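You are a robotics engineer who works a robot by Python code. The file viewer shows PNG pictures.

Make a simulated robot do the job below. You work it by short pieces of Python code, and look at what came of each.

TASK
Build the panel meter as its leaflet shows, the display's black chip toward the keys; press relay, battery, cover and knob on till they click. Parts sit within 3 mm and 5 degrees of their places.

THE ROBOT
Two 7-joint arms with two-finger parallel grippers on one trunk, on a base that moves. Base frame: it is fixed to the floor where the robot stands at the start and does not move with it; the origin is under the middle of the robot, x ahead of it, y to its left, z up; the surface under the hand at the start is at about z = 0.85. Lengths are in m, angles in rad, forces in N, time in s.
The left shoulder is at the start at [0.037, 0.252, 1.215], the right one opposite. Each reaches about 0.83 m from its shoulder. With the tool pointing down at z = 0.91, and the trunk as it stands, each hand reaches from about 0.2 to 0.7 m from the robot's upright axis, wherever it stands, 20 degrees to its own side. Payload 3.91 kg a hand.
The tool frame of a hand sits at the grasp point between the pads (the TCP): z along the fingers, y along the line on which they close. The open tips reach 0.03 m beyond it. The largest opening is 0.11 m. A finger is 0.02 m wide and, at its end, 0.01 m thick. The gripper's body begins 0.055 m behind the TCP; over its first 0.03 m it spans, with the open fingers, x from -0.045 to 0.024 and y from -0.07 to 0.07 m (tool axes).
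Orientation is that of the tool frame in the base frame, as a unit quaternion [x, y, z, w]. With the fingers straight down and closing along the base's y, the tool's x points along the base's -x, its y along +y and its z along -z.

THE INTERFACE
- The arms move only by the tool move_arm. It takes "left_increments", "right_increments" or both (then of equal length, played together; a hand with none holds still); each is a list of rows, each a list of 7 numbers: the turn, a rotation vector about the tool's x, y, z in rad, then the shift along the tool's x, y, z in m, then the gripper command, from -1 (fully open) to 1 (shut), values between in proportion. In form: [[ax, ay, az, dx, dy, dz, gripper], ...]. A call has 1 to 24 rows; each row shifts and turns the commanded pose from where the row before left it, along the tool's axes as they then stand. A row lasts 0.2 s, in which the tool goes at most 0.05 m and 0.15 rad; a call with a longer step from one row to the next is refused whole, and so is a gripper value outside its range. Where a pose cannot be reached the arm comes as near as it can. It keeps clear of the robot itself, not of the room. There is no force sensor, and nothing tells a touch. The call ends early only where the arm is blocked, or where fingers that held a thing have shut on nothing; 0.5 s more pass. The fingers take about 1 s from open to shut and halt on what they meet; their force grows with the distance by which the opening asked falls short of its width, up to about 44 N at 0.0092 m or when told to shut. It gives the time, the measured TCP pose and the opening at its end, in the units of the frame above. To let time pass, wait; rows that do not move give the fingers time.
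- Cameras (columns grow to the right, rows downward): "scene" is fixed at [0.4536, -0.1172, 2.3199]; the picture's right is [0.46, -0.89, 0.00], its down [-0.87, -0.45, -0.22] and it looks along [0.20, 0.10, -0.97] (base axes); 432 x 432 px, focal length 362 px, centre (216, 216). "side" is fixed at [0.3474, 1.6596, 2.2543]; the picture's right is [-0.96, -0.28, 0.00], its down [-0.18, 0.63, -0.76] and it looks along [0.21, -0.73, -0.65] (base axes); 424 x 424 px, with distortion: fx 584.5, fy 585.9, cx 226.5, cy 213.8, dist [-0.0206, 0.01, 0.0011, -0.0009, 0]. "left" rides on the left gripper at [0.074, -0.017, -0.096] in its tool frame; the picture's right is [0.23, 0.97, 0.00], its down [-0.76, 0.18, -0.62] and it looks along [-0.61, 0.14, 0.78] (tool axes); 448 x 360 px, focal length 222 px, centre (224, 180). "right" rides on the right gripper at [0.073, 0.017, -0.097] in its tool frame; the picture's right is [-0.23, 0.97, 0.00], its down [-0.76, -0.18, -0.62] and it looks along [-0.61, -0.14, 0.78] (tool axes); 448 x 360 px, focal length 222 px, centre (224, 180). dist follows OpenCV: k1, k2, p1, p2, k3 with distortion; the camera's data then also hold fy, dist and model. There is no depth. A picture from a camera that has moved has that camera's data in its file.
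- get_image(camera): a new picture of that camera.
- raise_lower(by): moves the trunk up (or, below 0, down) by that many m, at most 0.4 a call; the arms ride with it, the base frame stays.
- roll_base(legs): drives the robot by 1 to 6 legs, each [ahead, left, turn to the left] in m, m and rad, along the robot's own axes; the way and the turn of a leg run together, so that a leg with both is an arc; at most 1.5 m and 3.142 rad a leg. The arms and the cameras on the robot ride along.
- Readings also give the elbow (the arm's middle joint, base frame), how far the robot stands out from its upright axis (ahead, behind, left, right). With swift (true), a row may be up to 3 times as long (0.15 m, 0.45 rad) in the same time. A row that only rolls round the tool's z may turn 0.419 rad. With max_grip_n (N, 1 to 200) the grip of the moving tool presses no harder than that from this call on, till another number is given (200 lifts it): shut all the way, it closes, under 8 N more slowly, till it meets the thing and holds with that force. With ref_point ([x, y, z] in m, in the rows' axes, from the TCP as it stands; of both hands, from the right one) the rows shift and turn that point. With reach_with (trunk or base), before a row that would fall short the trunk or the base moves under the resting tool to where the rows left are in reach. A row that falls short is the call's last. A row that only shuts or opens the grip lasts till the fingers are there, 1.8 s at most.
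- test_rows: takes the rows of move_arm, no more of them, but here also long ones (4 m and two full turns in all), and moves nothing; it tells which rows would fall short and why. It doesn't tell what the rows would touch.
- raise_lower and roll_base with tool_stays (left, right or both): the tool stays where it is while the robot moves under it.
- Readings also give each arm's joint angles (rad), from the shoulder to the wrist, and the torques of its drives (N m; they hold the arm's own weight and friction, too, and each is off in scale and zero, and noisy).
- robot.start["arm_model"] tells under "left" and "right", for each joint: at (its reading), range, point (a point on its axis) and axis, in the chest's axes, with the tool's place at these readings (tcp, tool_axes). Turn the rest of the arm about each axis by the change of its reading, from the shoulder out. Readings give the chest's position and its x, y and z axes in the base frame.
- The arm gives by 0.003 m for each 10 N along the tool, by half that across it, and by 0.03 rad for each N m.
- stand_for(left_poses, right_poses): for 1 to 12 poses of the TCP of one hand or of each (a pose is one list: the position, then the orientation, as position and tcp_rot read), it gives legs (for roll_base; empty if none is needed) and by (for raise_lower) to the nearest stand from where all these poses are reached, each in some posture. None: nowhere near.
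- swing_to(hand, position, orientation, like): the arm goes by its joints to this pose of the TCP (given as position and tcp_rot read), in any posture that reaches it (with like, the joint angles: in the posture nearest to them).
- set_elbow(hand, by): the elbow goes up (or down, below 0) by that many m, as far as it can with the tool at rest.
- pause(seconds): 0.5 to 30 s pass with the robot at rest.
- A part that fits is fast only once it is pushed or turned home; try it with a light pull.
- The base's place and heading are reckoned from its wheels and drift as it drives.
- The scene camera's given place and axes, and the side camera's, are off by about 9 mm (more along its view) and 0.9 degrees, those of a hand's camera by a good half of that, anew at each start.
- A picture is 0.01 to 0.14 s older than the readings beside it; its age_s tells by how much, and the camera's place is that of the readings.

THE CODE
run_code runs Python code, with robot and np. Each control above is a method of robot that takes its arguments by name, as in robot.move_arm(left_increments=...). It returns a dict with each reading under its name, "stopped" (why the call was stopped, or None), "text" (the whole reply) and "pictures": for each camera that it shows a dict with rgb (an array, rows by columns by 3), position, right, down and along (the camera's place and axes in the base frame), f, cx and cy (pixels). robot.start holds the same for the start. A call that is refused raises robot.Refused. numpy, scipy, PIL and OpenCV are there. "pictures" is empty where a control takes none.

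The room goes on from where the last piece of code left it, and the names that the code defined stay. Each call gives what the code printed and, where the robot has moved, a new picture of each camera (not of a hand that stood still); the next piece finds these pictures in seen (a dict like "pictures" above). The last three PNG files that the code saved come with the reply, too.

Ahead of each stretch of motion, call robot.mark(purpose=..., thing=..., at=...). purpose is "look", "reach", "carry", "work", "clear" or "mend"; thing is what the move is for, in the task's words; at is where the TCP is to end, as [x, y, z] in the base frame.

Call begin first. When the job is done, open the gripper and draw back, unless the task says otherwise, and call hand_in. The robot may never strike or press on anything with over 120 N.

Request:
begin()

```text
The code runs in /workdir/runs/start0.
t: 0.0
left_position: [0.251, 0.5584, 1.1024]
left_tcp_rot: [0.0, 1.0, 0.0, -0.001]
left_gripper_width: 0.1101
left_joint angles: [1.229, 2.046, -0.925, 2.059, 1.843, -1.492, 0.096]
left_joint torques: [2.22, 9.87, 8.72, -2.6, -0.17, 0.19, 0.12]
left_elbow: [-0.0573, 0.5609, 1.3093]
right_position: [0.4271, -0.0623, 1.1766]
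right_tcp_rot: [0.0, 1.0, 0.001, 0.0]
right_gripper_width: 0.1104
right_joint angles: [2.047, 0.377, -1.33, 1.735, -1.353, 1.84, -1.731]
right_joint torques: [17.68, -0.56, 7.91, -0.25, -0.1, -0.07, -0.23]
right_elbow: [0.3513, -0.3502, 1.2771]
trunk travel left (down, up): [-0.47, 0.045]
robot x, y, heading: [-0.0008, -0.0007, 0.001]
stands out: [0.473, 0.28, 0.635, 0.413]
chest position: [0.018, -0.0001, 1.2198]
chest axes: [[0.955, 0.0, -0.2966], [0.0, 1.0, 0.0], [0.2966, 0.0, 0.955]]
at 0 s; pictures: scene, right, left, side
```

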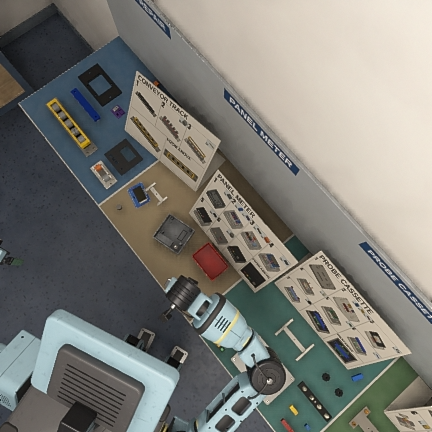

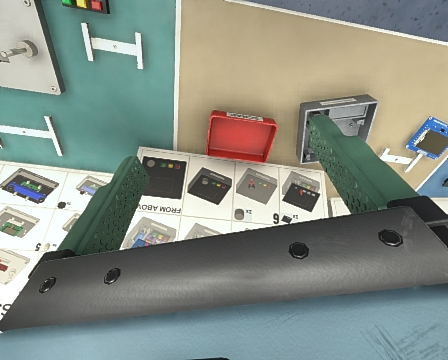

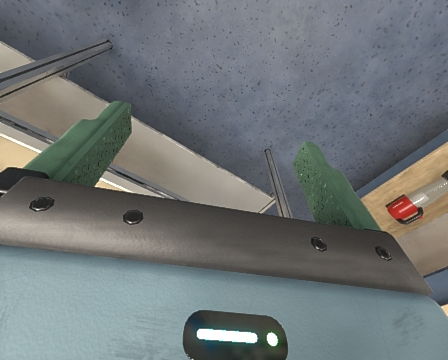

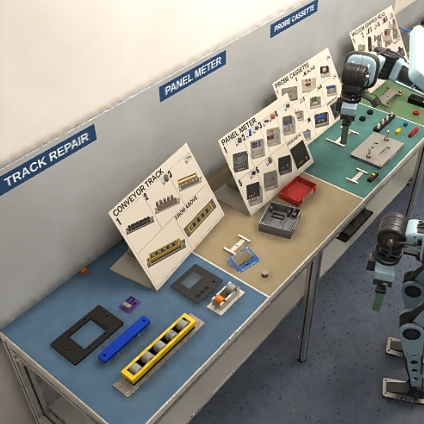

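```python
from PIL import Image
import cv2, json
print(robot.start.keys())
print(robot.start['text'])
print(robot.start['arm_model'])
P=robot.start['pictures']
for k,v in P.items():
    print(k,{a:(b if a!='rgb' else b.shape) for a,b in v.items()})
def crop(p,box,s,name):
    im=Image.fromarray(p['rgb'] if isinstance(p,dict) else p).crop(box)
    im=im.resize((int(im.width*s),int(im.height*s)),Image.LANCZOS); im.save(name)
crop(P['scene'],(80,130,300,310),5,'a.png')
crop(P['side'],(160,100,360,320),5,'b.png')
crop(P['right'],(0,0,448,360),2.5,'c.png')
```

```text
dict_keys(['stopped', 'text', 't', 'left_position', 'left_tcp_rot', 'left_gripper_width', 'left_joint angles', 'left_joint torques', 'left_elbow', 'right_position', 'right_tcp_rot', 'right_gripper_width', 'right_joint angles', 'right_joint torques', 'right_elbow', 'trunk travel left (down, up)', 'robot x, y, heading', 'stands out', 'chest position', 'chest axes', 'pictures', 'arm_model'])
t: 0.0
left_position: [0.251, 0.5584, 1.1024]
left_tcp_rot: [0.0, 1.0, 0.0, -0.001]
left_gripper_width: 0.1101
left_joint angles: [1.229, 2.046, -0.925, 2.059, 1.843, -1.492, 0.096]
left_joint torques: [2.22, 9.87, 8.72, -2.6, -0.17, 0.19, 0.12]
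left_elbow: [-0.0573, 0.5609, 1.3093]
right_position: [0.4271, -0.0623, 1.1766]
right_tcp_rot: [0.0, 1.0, 0.001, 0.0]
right_gripper_width: 0.1104
right_joint angles: [2.047, 0.377, -1.33, 1.735, -1.353, 1.84, -1.731]
right_joint torques: [17.68, -0.56, 7.91, -0.25, -0.1, -0.07, -0.23]
right_elbow: [0.3513, -0.3502, 1.2771]
trunk travel left (down, up): [-0.47, 0.045]
robot x, y, heading: [-0.0008, -0.0007, 0.001]
stands out: [0.473, 0.28, 0.635, 0.413]
chest position: [0.018, -0.0001, 1.2198]
chest axes: [[0.955, 0.0, -0.2966], [0.0, 1.0, 0.0], [0.2966, 0.0, 0.955]]
{'left': {'at': [1.22924, 2.04553, -0.92485, 2.05949, 1.84237, -1.49173, 0.09529], 'range': [[-1.15192, 2.96706], [-0.40143, 2.56563], [-2.56563, 2.56563], [0.03491, 2.51327], [-2.86234, 2.86234], [-2.00713, 2.00713], [-3.00197, 3.00197]], 'point': [[0.02, 0.182, 0.0], [0.02, 0.252, 0.0], [-0.023, 0.3408, 0.0153], [-0.0972, 0.559, 0.0608], [-0.0009, 0.5783, 0.091], [0.202, 0.5584, 0.1367], [0.2183, 0.5584, 0.0842]], 'axis': [[0.0, -1.0, 0.0], [0.335, 0.0, 0.9422], [0.4306, -0.8895, -0.1531], [0.2369, 0.2751, -0.9318], [-0.9711, 0.0953, -0.2188], [-0.0912, -0.9954, -0.0291], [-0.2966, -0.0008, 0.955]], 'slides': [False, False, False, False, False, False, False], 'tcp': [0.2584, 0.5585, -0.0447], 'tool_axes': [[-0.955, 0.0006, -0.2966], [0.0003, 1.0, 0.0009], [0.2966, 0.0008, -0.955]]}, 'right': {'at': [2.04745, 0.37682, -1.32942, 1.73538, -1.35263, 1.8401, -1.73102], 'range': [[-1.15192, 2.96706], [-0.40143, 2.56563], [-2.56563, 2.56563], [0.03491, 2.51327], [-2.86234, 2.86234], [-2.00713, 2.00713], [-3.00197, 3.00197]], 'point': [[0.02, -0.182, 0.0], [0.02, -0.252, 0.0], [0.1025, -0.2887, 0.0426], [0.3012, -0.3473, 0.1533], [0.3335, -0.2603, 0.1974], [0.3481, -0.0617, 0.2603], [0.3644, -0.0616, 0.2078]], 'axis':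 [[0.0, -1.0, 0.0], [0.4588, 0.0, -0.8886], [0.8262, -0.3679, 0.4266], [-0.5236, -0.2223, 0.8224], [0.0696, 0.951, 0.3013], [-0.9423, 0.1618, -0.2931], [0.2972, 0.0011, -0.9548]], 'slides': [False, False, False, False, False, False, False], 'tcp': [0.4045, -0.0614, 0.0789], 'tool_axes': [[-0.9548, 0.0022, -0.2971], [0.0018, 1.0, 0.0017], [0.2972, 0.0011, -0.9548]]}}
scene {'position': array([ 0.4536, -0.1172,  2.3199]), 'right': array([ 0.4589, -0.8885,  0.    ]), 'down': array([-0.8662, -0.4474, -0.2228]), 'along': array([ 0.1979,  0.1022, -0.9749]), 'f': 362.4, 'cx': 216.0, 'cy': 216.0, 'age_s': 0.101, 'rgb': (432, 432, 3)}
right {'position': array([ 0.3553, -0.0443,  1.2722]), 'right': array([2.299e-01, 9.732e-01, 9.000e-04]), 'down': array([ 0.7614, -0.1805,  0.6226]), 'along': array([ 0.6061, -0.1425, -0.7825]), 'f': 222.0, 'cx': 224.0, 'cy': 180.0, 'age_s': 0.048, 'rgb': (360, 448, 3)}
left {'position': array([0.1778, 0.5398, 1.1969]), 'right': array([-2.281e-01,  9.737e-01, -1.000e-04]), 'down': array([0.7612, 0.1784, 0.6234]), 'along': array([ 0.6071,  0.1422, -0.7819]), 'f': 222.0, 'cx': 224.0, 'cy': 180.0, 'age_s': 0.048, 'rgb': (360, 448, 3)}
side {'position': array([0.3474, 1.6596, 2.2543]), 'right': array([-0.96  , -0.2799,  0.    ]), 'down': array([-0.1828,  0.6272, -0.7571]), 'along': array([ 0.2119, -0.7268, -0.6533]), 'f': 584.5, 'cx': 226.5, 'cy': 213.8, 'fy': 585.9, 'dist': array([-0.0206,  0.01  ,  0.0011, -0.0009,  0.    ]), 'model': 'radial', 'age_s': 0.057, 'rgb': (424, 424, 3)}
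at 0 s; pictures: a.png, b.png, c.png
```

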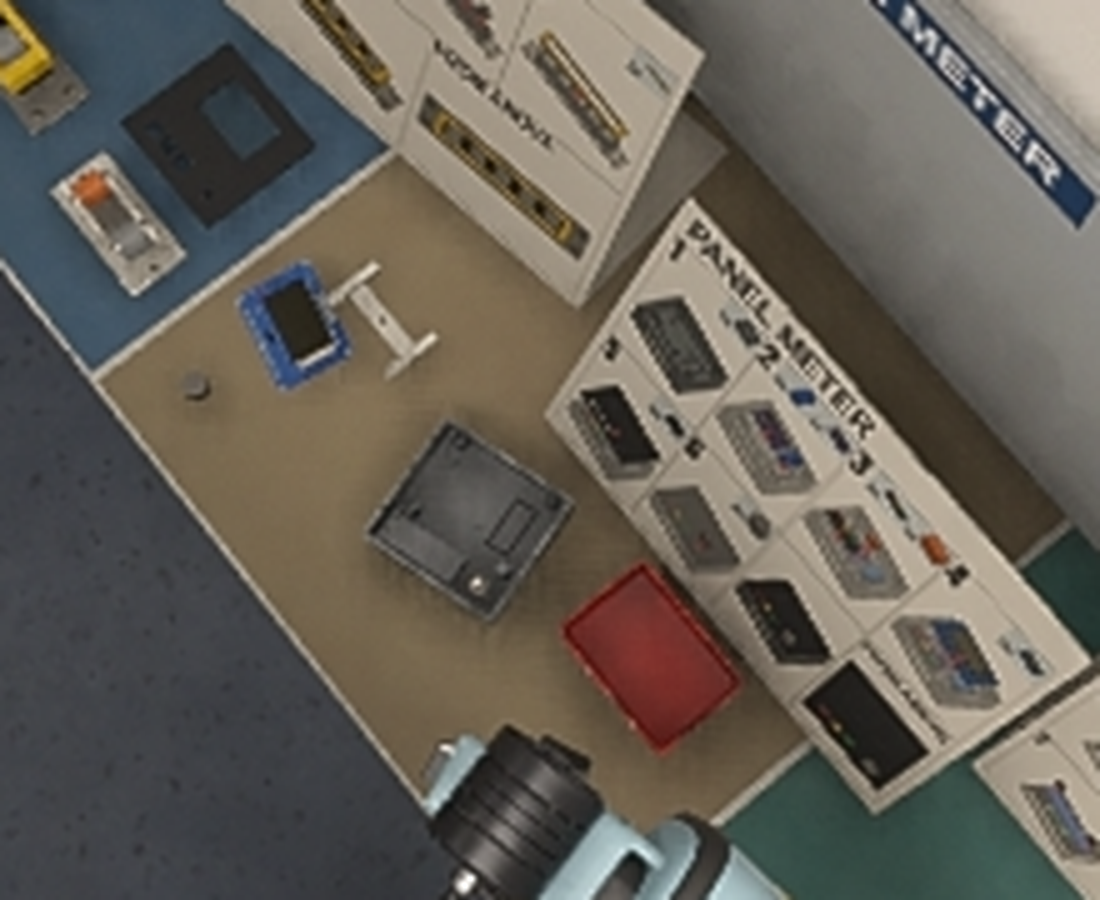

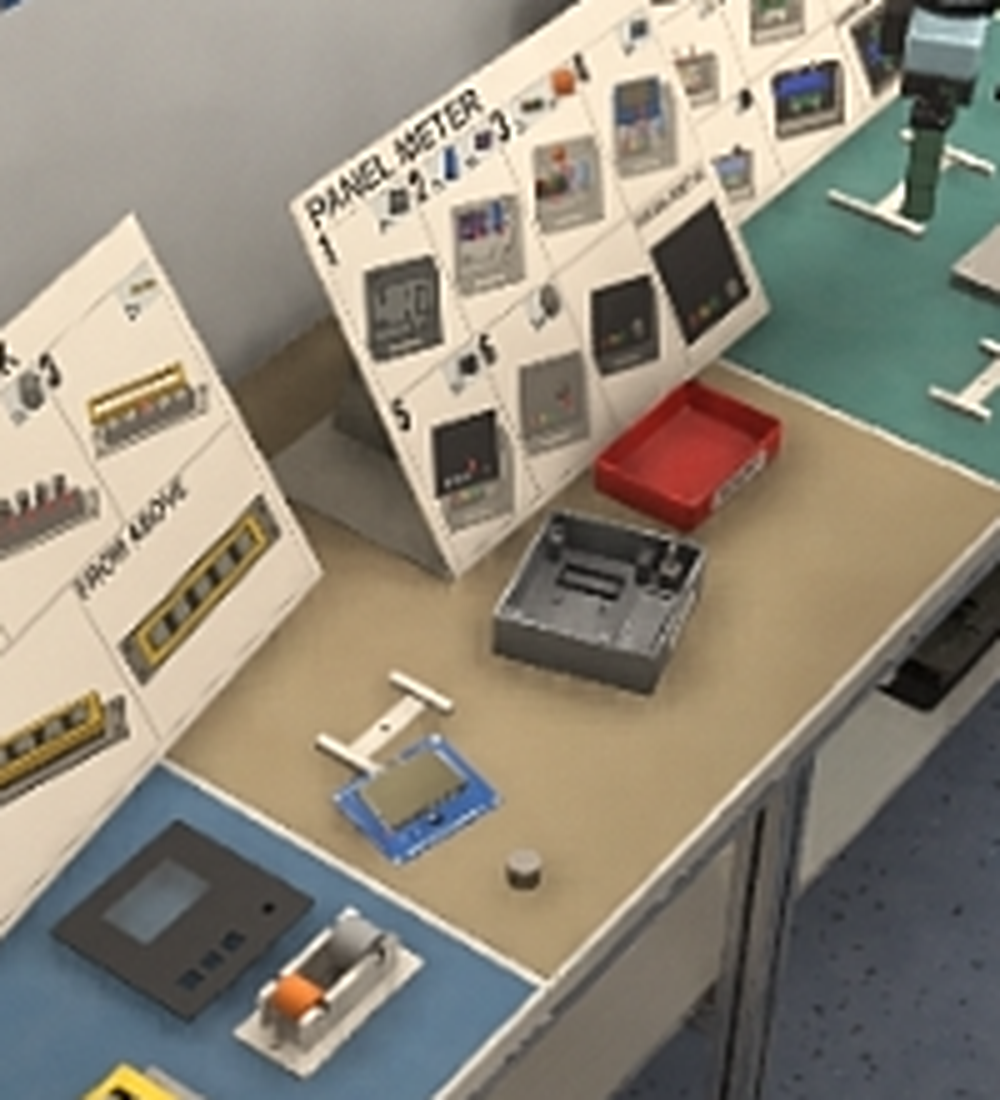

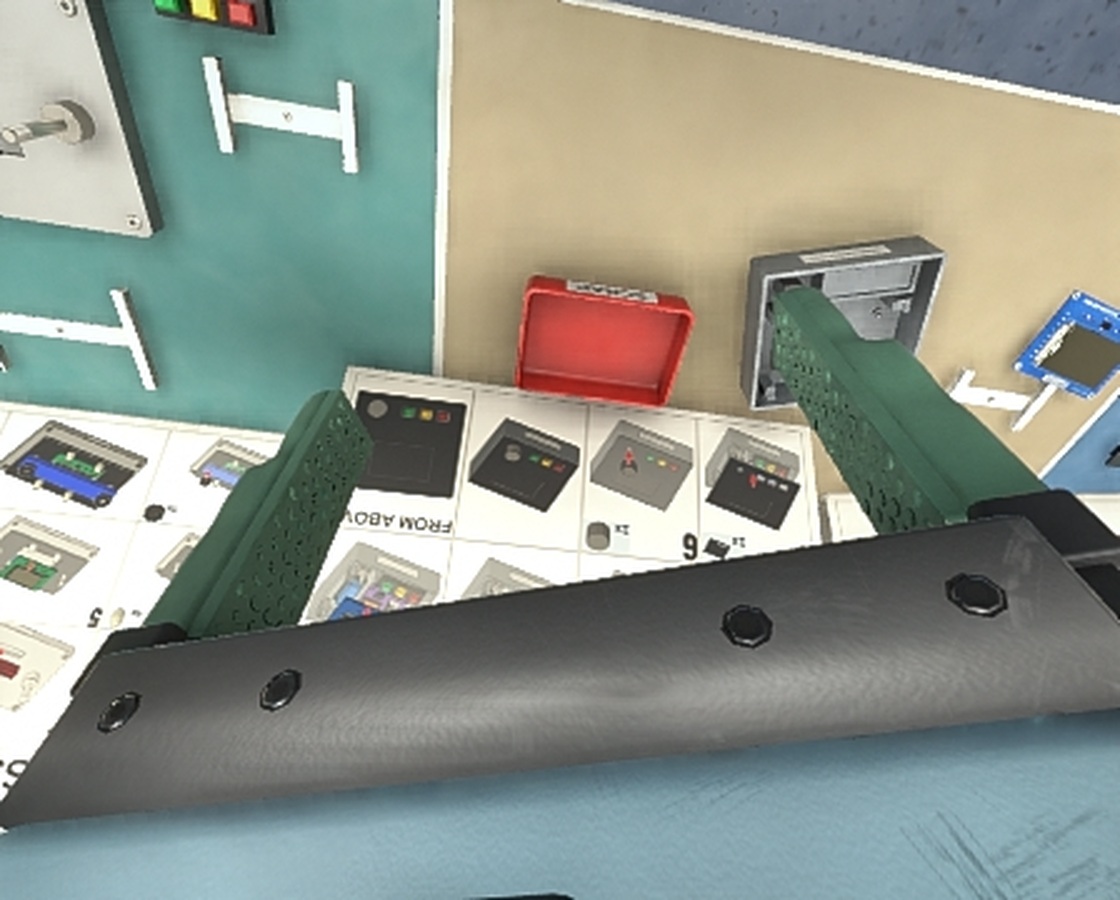

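```python
from scipy.spatial.transform import Rotation as R
def K_of(p): return np.array([[p['f'],0,p['cx']],[0,p.get('fy',p['f']),p['cy']],[0,0,1.]])
def Rc(p): return np.array([p['right'],p['down'],p['along']])
def proj(p,X):
    X=np.atleast_2d(X).astype(float); c=(X-p['position'])@Rc(p).T
    x=c[:,0]/c[:,2]; y=c[:,1]/c[:,2]
    if 'dist' in p:
        k1,k2,p1,p2,k3=p['dist']; r2=x*x+y*y; f=1+k1*r2+k2*r2**2+k3*r2**3
        x,y=x*f+2*p1*x*y+p2*(r2+2*x*x), y*f+p1*(r2+2*y*y)+2*p2*x*y
    return np.stack([p['f']*x+p['cx'],p.get('fy',p['f'])*y+p['cy']],1)
def ray(p,u,v):
    if 'dist' in p:
        x,y=cv2.undistortPoints(np.array([[[u,v]]],float),K_of(p),np.array(p['dist']))[0,0]
    else: x,y=(u-p['cx'])/p['f'],(v-p['cy'])/p['f']
    d=np.array([x,y,1])@Rc(p); return d/np.linalg.norm(d)
def hit(p,u,v,z):
    d=ray(p,u,v); return p['position']+d*(z-p['position'][2])/d[2]
def tri(obs):
    A=np.zeros((3,3));b=np.zeros(3)
    for p,u,v in obs:
        d=ray(p,u,v);M=np.eye(3)-np.outer(d,d);A+=M;b+=M@p['position']
    X=np.linalg.solve(A,b)
    return X,[np.round(proj(p,X)[0]-(u,v),1) for p,u,v in obs]
def plane_view(p,O,ex,ey,w,h):
    jj,ii=np.meshgrid(np.arange(w),np.arange(h))
    X=np.array(O)+jj.reshape(-1,1)*np.array(ex)+ii.reshape(-1,1)*np.array(ey)
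    uv=proj(p,X).reshape(h,w,2).astype(np.float32)
    return cv2.remap(p['rgb'],uv[...,0]-0.5,uv[...,1]-0.5,cv2.INTER_CUBIC)
def top(p,x0,x1,y0,y1,z,res,name=None,grid=0.05):
    # up = +x, left = +y
    w=int((y1-y0)/res);h=int((x1-x0)/res)
    im=plane_view(p,[x1,y1,z],[0,-res,0],[-res,0,0],w,h).copy()
    if grid:
        for x in np.arange(np.ceil(x0/grid)*grid,x1,grid):
            r=int(round((x1-x)/res)); cv2.line(im,(0,r),(8,r),(255,255,0),1); cv2.putText(im,'%.2f'%x,(10,r+4),0,0.4,(255,255,0),1)
            for y in np.arange(np.ceil(y0/grid)*grid,y1,grid):
                c=int(round((y1-y)/res)); cv2.circle(im,(c,r),1,(255,255,0),-1)
        for y in np.arange(np.ceil(y0/grid)*grid,y1,grid):
            c=int(round((y1-y)/res)); cv2.line(im,(c,0),(c,8),(255,255,0),1); cv2.putText(im,'%.2f'%y,(c-15,20),0,0.4,(255,255,0),1)
    if name: Image.fromarray(im).save(name)
    return im
top(P['scene'],0.2,1.0,-0.1,1.0,0.85,0.0009,'a.png',0.1)
top(P['scene'],0.1,0.9,-1.0,0.1,0.85,0.0009,'b.png',0.1)
top(P['side'],0.2,1.0,-0.1,1.0,0.85,0.0009,'c.png',0.1)
```

```text
at 0 s; pictures: a.png, b.png, c.png
```

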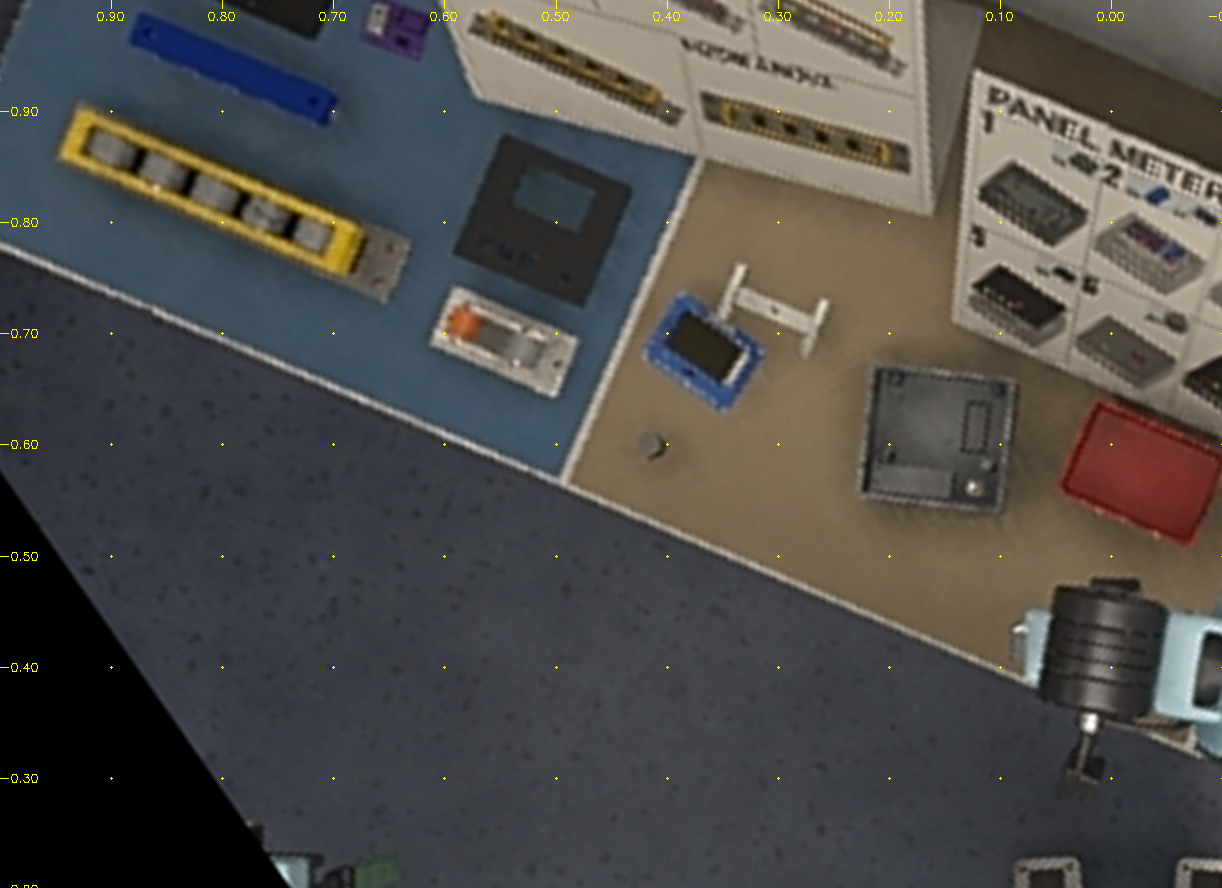

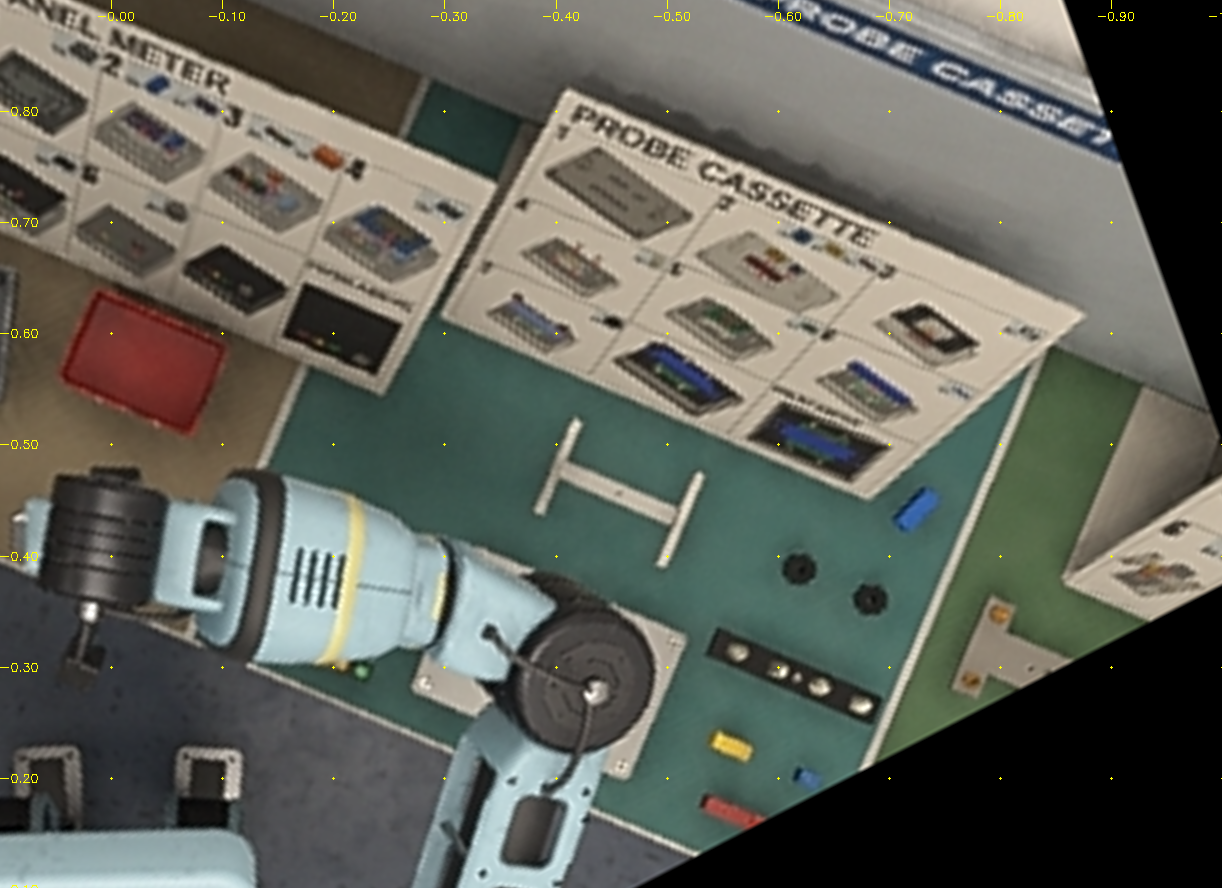

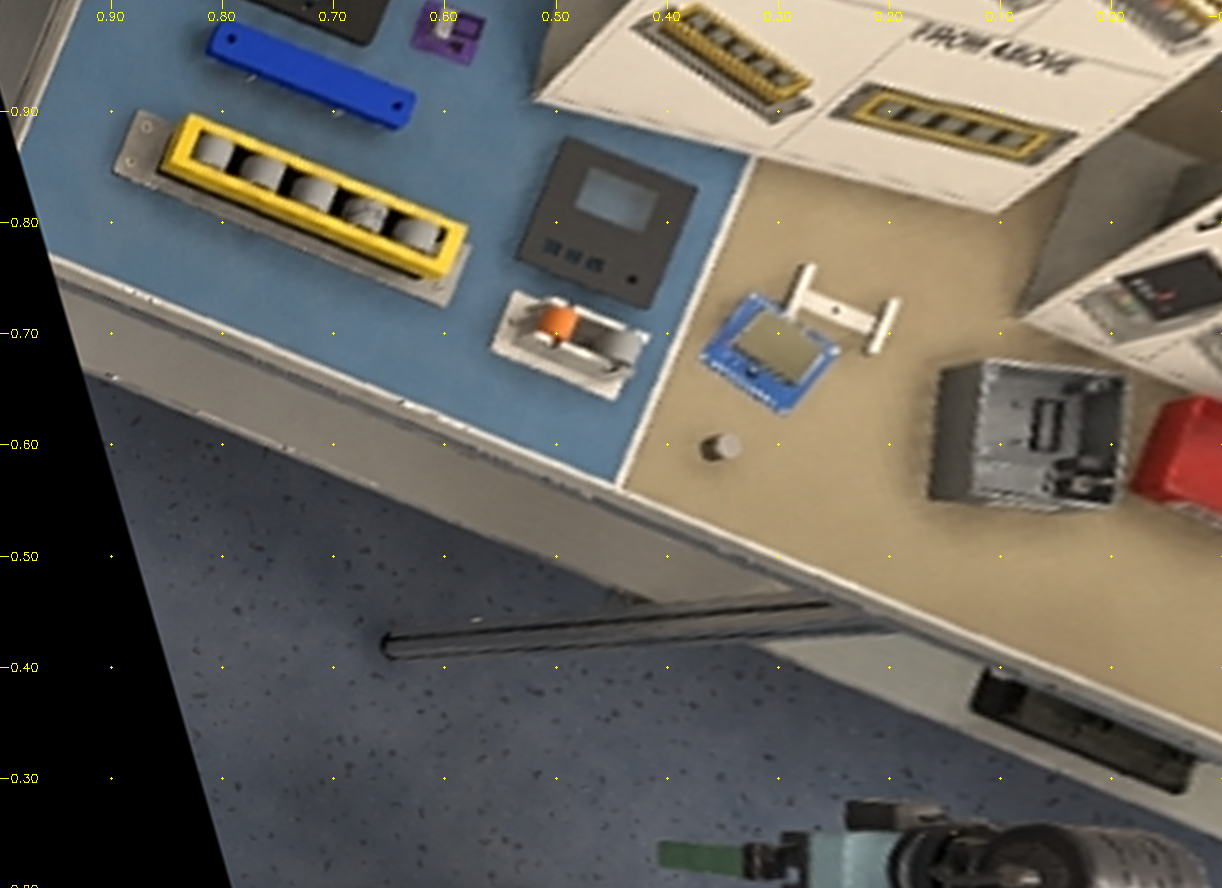

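```python
def avg(cam,n=8):
    ps=[robot.get_image(camera=cam)['pictures'][cam] for i in range(n)]
    p=dict(ps[-1]); p['rgb']=np.clip(np.mean([q['rgb'].astype(float) for q in ps],0)+.5,0,255).astype(np.uint8)
    return p
S0=avg('scene');D0=avg('side');R0=avg('right')
print(np.abs(S0['rgb'].astype(float)-P['scene']['rgb']).mean())
crop(D0,(0,200,260,424),4.5,'a.png')
crop(D0,(260,0,424,220),5.5,'b.png')
im=Image.fromarray(R0['rgb']).crop((110,130,350,260)).rotate(180).resize((1440,780),Image.LANCZOS);im.save('c.png')
```

```text
0.6108681984453589
at 0 s; pictures: a.png, b.png, c.png
```

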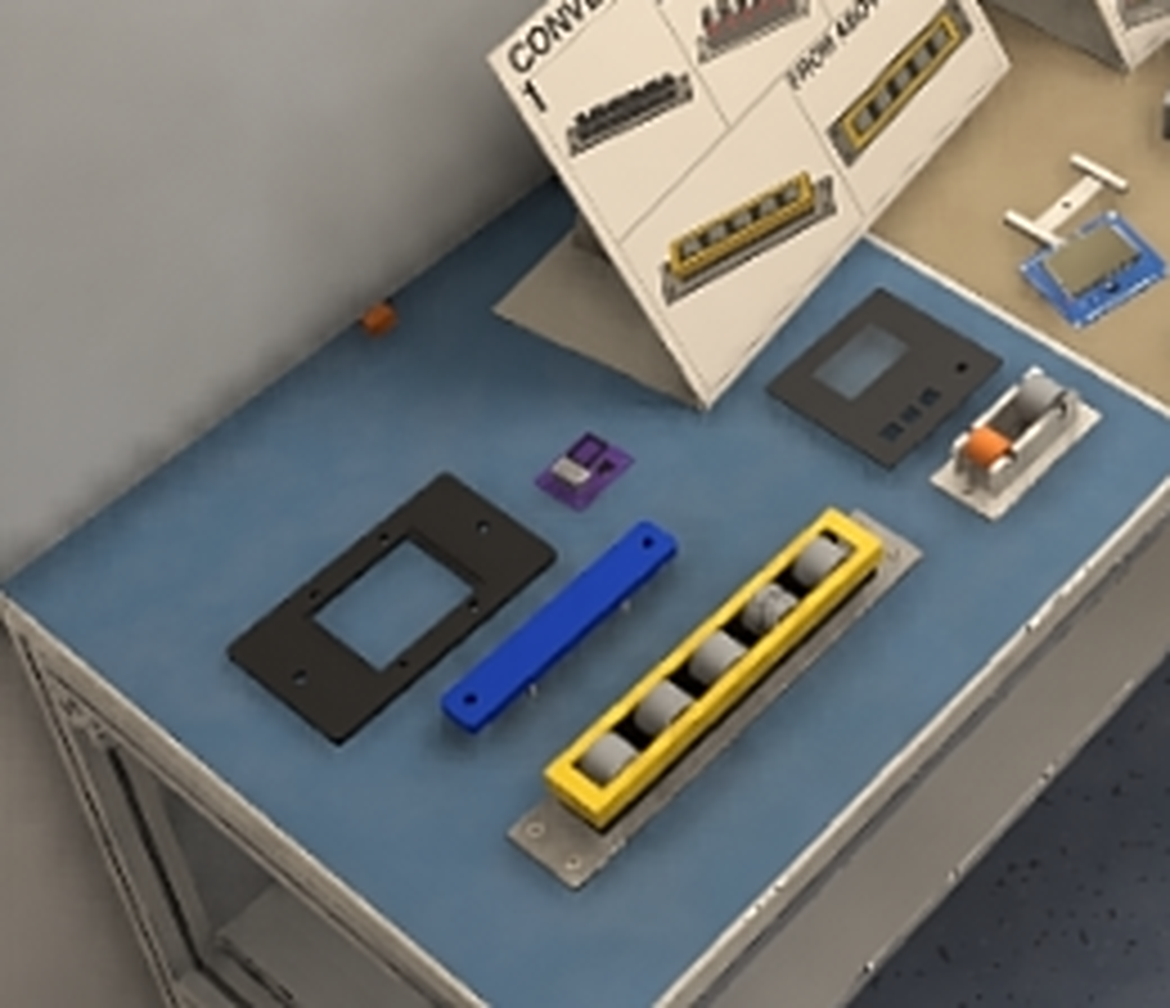

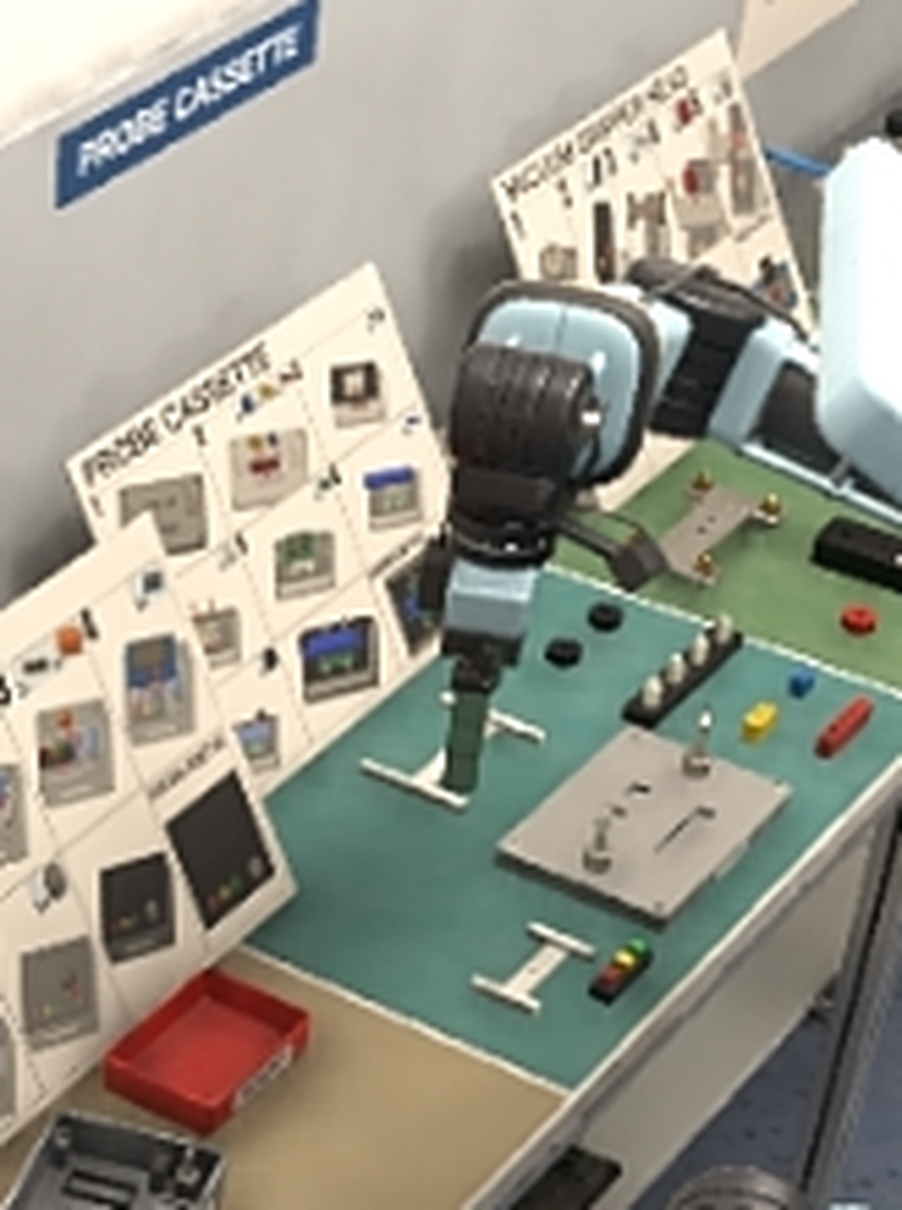

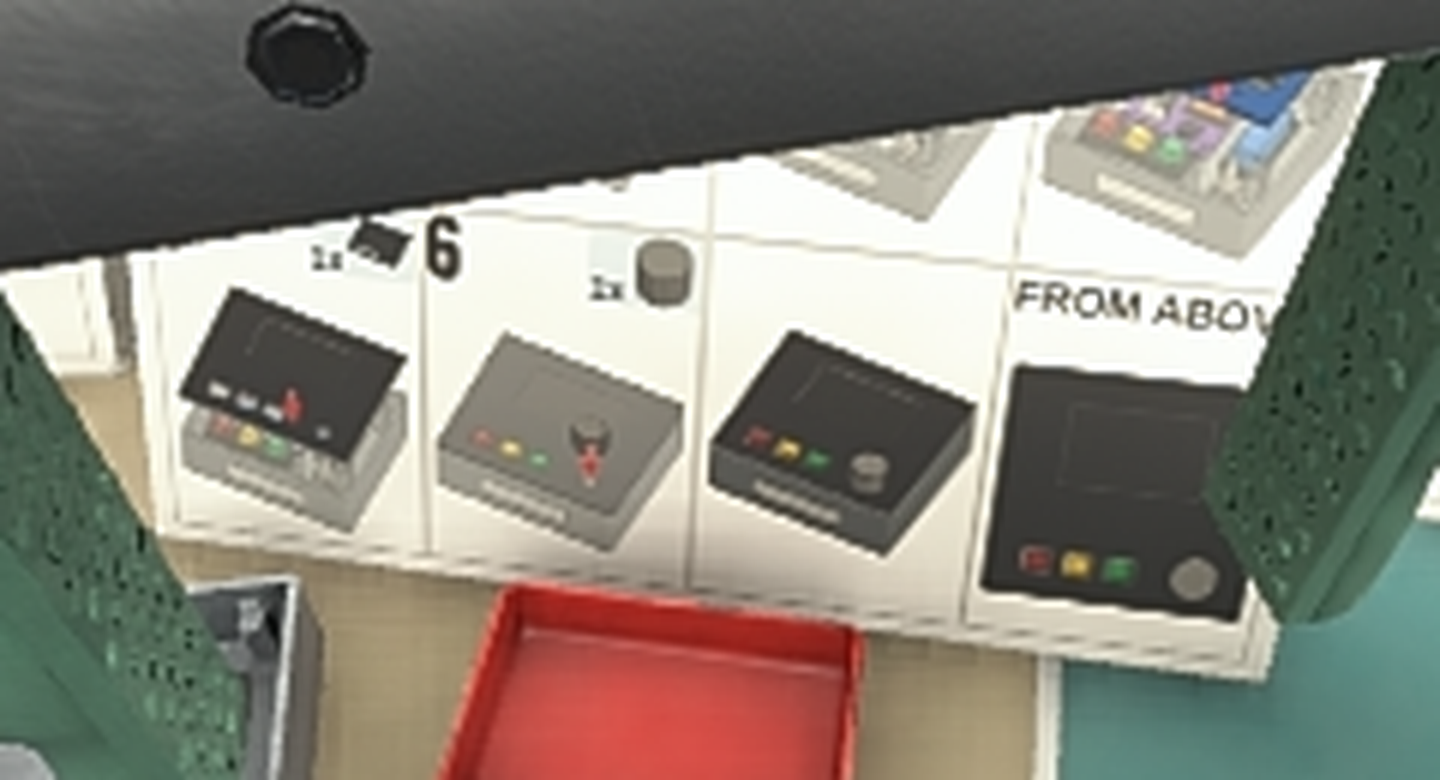

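```python
top(R0,0.3,0.9,-0.5,0.5,0.85,0.0008,'a.png',0.1)
crop(S0,(10,20,170,180),7,'b.png')
crop(S0,(260,290,432,432),7,'c.png')
```

```text
at 0 s; pictures: a.png, b.png, c.png
```

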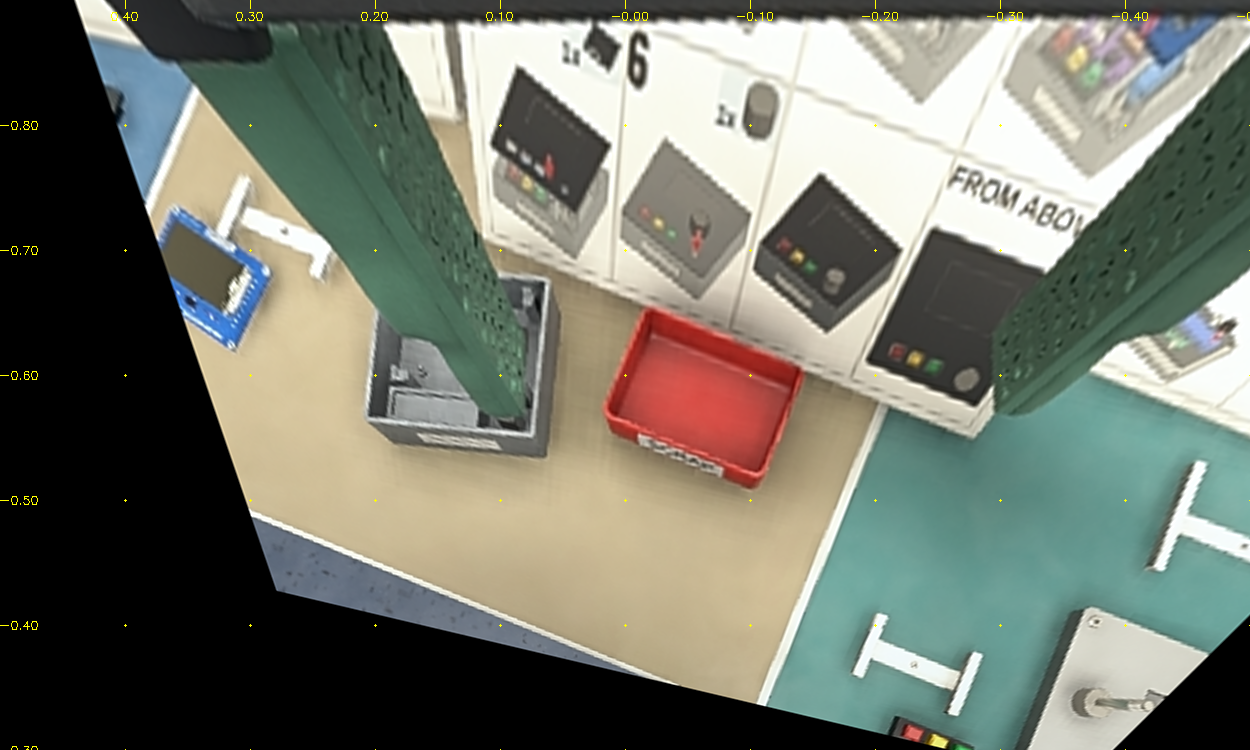

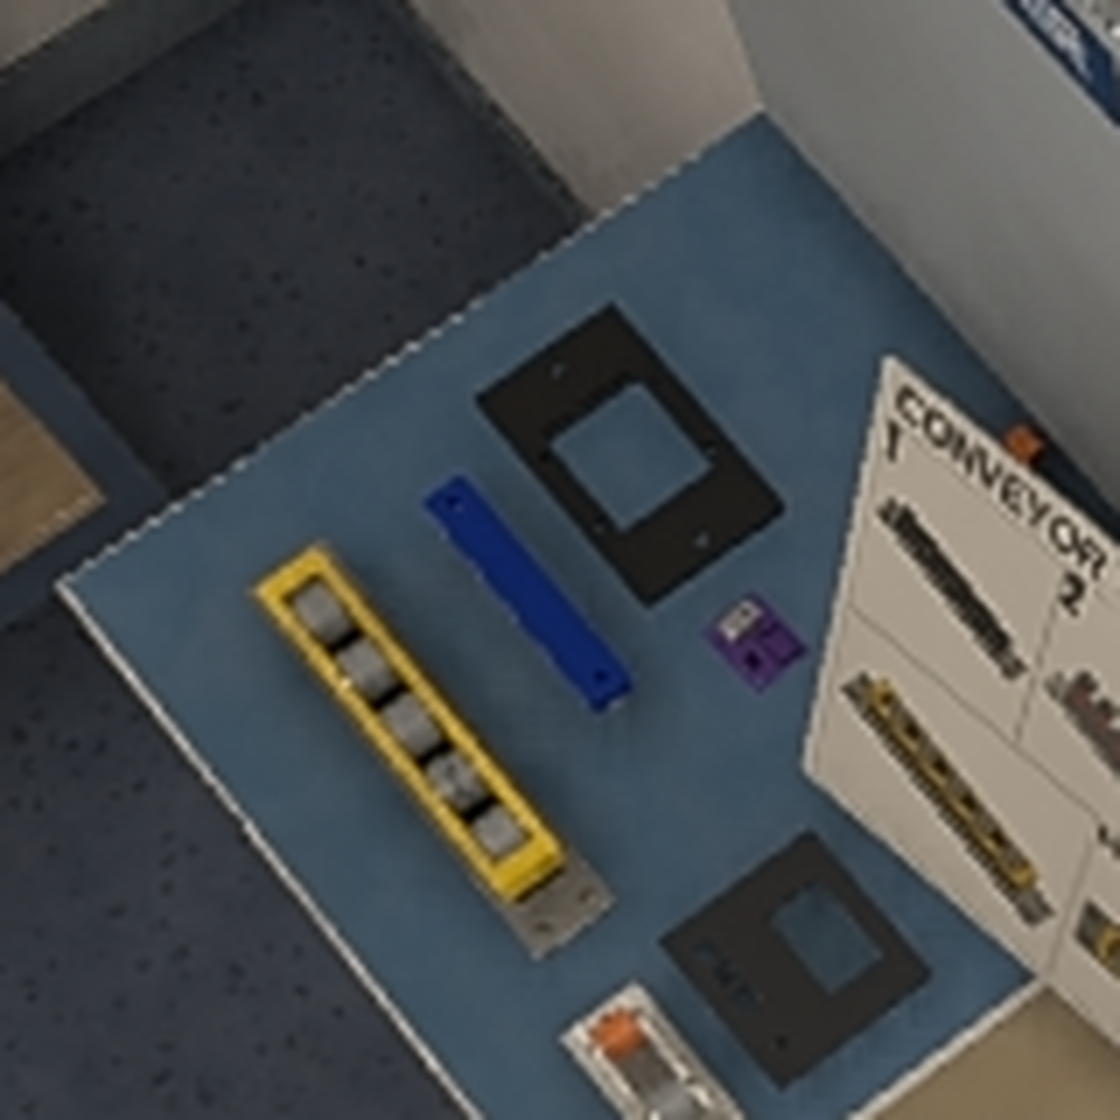

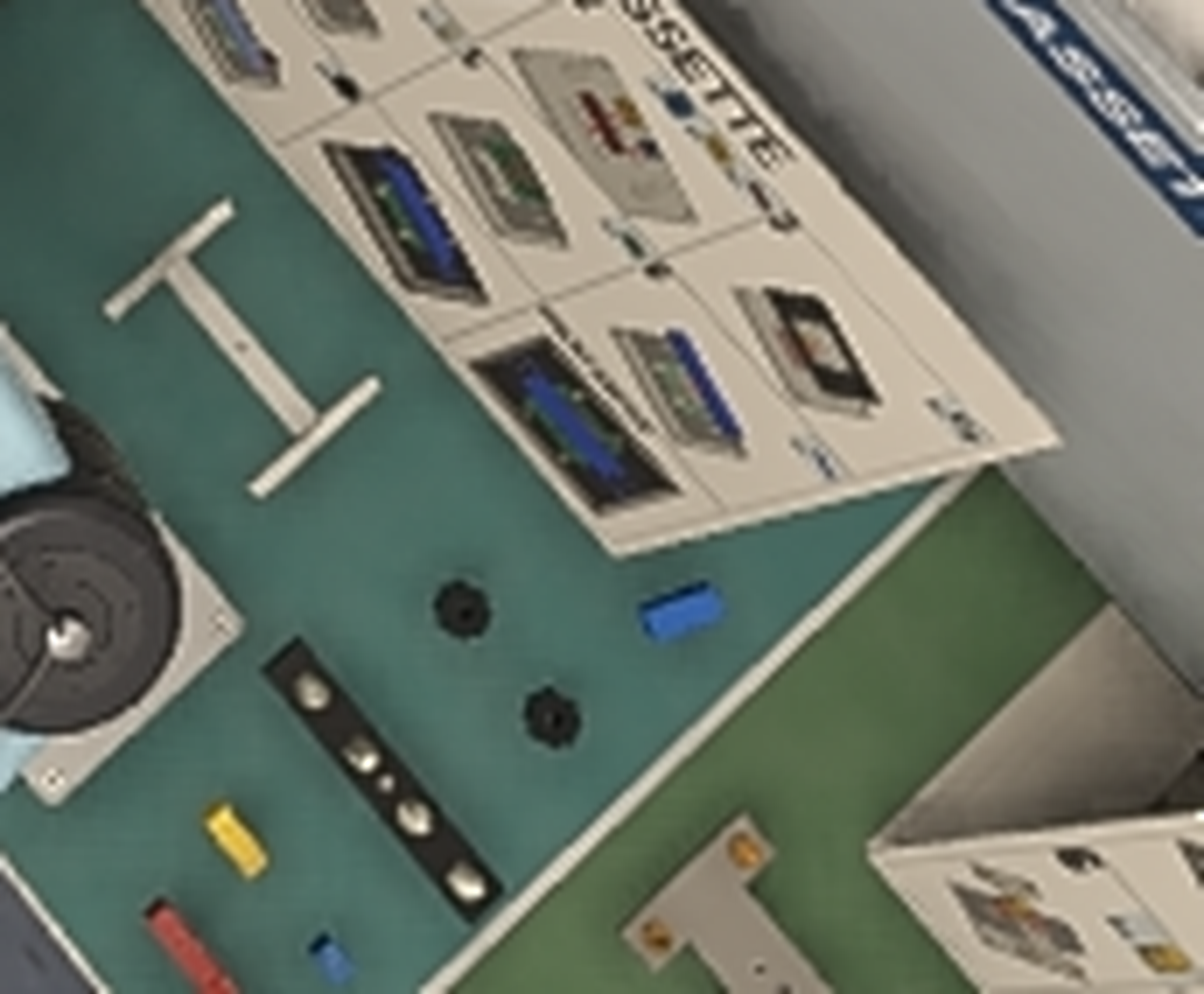

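```python
from scipy.optimize import least_squares
sa=lambda c,r:('scene',*proj(S0,[1-r*.0009,1-c*.0009,.85])[0])
sb=lambda c,r:('scene',*proj(S0,[.9-r*.0009,.1-c*.0009,.85])[0])
da=lambda c,r:('side',*proj(D0,[1-r*.0009,1-c*.0009,.85])[0])
ra=lambda c,r:('right',*proj(R0,[.9-r*.0008,.5-c*.0008,.85])[0])
s1=lambda c,r:('scene',80+c/5,130+r/5); s2=lambda c,r:('scene',10+c/7,20+r/7); s3=lambda c,r:('scene',260+c/7,290+r/7)
d1=lambda c,r:('side',160+c/5,100+r/5); d2=lambda c,r:('side',c/4.5,200+r/4.5); d3=lambda c,r:('side',260+c/5.5,r/5.5)
pts={'Hscrew':([sa(775,310),da(835,310),ra(285,231)],0.003),
'div':([sa(565,484),da(619,487)],0),
'PLL':([sa(954,321),da(1025,319)],0.002),
'CLR':([sa(932,214),da(995,211),ra(461,123)],0.002),
'CLL':([sa(480,99),da(533,101)],0.002),
'covhole':([sa(566,277),da(632,279)],None),
'H2':([sb(620,493),ra(1244,546)],0.003),
'PLR':([sb(383,395),ra(975,437),d3(298,893)],0.002),
'H3':([ra(914,664),d3(535,967)],0.003),
'dispc':([sa(728,410),da(783,414),ra(234,349)],None),
'relay':([s2(1022,442),d2(379,319)],0.01),
'disc1':([s3(462,608),d3(563,652)],0.006),'disc2':([s3(552,717),d3(605,615)],0.006),
'yellow':([s3(237,840),d3(760,718)],0.008),
'PTL':([s1(692,200),d1(292,205)],None),'PTR':([sb(497,186),d3(150,513)],None),
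'CTL':([s2(886,354),d2(487,57)],None),'CTR':([s1(705,52),d1(131,213)],None),
'QTL':([sb(567,89),d3(66,463)],None),'QTR':([s3(1062,441),d3(371,263)],None),
'backleft':([s2(763,110),d2(3,590)],0),
'board':([s2(755,640),d2(584,470)],0.003),
'knob':([s1(195,385),d1(524,862)],None),
}
C0={'scene':S0,'side':D0,'right':R0}
def adj(p,d):
    q=dict(p); Q=R.from_rotvec(d[3:6]).as_matrix()
    q['position']=p['position']+d[:3]
    for k in('right','down','along'): q[k]=Q@p[k]
    return q
names=list(pts)
X0=[tri([(C0[c],u,v) for c,u,v in pts[n][0]])[0] for n in names]
def res(x):
    cams={k:adj(C0[k],x[6*i:6*i+6]) for i,k in enumerate(C0)}
    r=list(x[0:3]/.008)+list(x[3:6]/.012)+list(x[6:9]/.008)+list(x[9:12]/.012)+list(x[12:15]/.004)+list(x[15:18]/.007)+[(x[18]-.85)/.01]
    for i,n in enumerate(names):
        X=x[19+3*i:22+3*i]
        for c,u,v in pts[n][0]: r+=list((proj(cams[c],X)[0]-(u,v))/.5)
        if pts[n][1] is not None: r.append((X[2]-x[18]-pts[n][1])/.002)
    return np.array(r)
s=least_squares(res,np.r_[np.zeros(18),.85,np.ravel(X0)],loss='soft_l1')
np.set_printoptions(precision=4,suppress=True,linewidth=160)
print(s.x[:18].reshape(3,6),s.x[18],np.sqrt(np.mean(s.fun**2)))
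M={n:s.x[19+3*i:22+3*i] for i,n in enumerate(names)}
for n in M: print(n,M[n])
dS=s.x[:6].copy();dD=s.x[6:12].copy()
Sa=adj(S0,dS);Da=adj(D0,dD);Ra=adj(R0,s.x[12:18])
top(Sa,0.0,1.4,-0.9,1.1,s.x[18],0.0014,'a.png',0.1)
W=1400;H=800
im1=plane_view(Sa,M['PTL'],(M['PTR']-M['PTL'])/W,(M['PLL']-M['PTL'])/H,W,H)
im2=plane_view(Da,M['PTL'],(M['PTR']-M['PTL'])/W,(M['PLL']-M['PTL'])/H,W,H)
Image.fromarray(im1).save('b.png');Image.fromarray(im2).save('c.png')
```

```text
[[-0.0004 -0.0117  0.0005 -0.0109 -0.0018  0.0085]
 [-0.0021 -0.0024  0.0024  0.0118 -0.0034 -0.0003]
 [ 0.0006  0.0027 -0.0005  0.0064 -0.0026 -0.0057]] 0.8488778495124774 0.3949583399276899
Hscrew [0.7194 0.276  0.8514]
div [0.5622 0.4641 0.8479]
PLL [0.7102 0.1137 0.8527]
CLR [0.8067 0.135  0.8503]
CLL [0.9069 0.5418 0.8505]
covhole [0.7459 0.4604 0.8569]
H2 [ 0.4613 -0.4859  0.8514]
PLR [ 0.5485 -0.2732  0.8513]
H3 [ 0.3693 -0.2242  0.8524]
dispc [0.6274 0.32   0.8484]
relay [1.1658 0.534  0.8594]
disc1 [ 0.3957 -0.6469  0.8548]
disc2 [ 0.3685 -0.7119  0.8551]
yellow [ 0.2358 -0.5872  0.8573]
PTL [0.8491 0.0563 1.1127]
PTR [ 0.6869 -0.33    1.1107]
CTL [1.0525 0.5078 1.1167]
CTR [0.9513 0.0996 1.1157]
QTL [ 0.7592 -0.3812  1.112 ]
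QTR [ 0.5975 -0.771   1.1072]
backleft [1.3028 0.8152 0.8484]
board [0.9695 0.6172 0.8517]
knob [0.5966 0.3824 0.8632]
at 0 s; pictures: a.png, b.png, c.png
```

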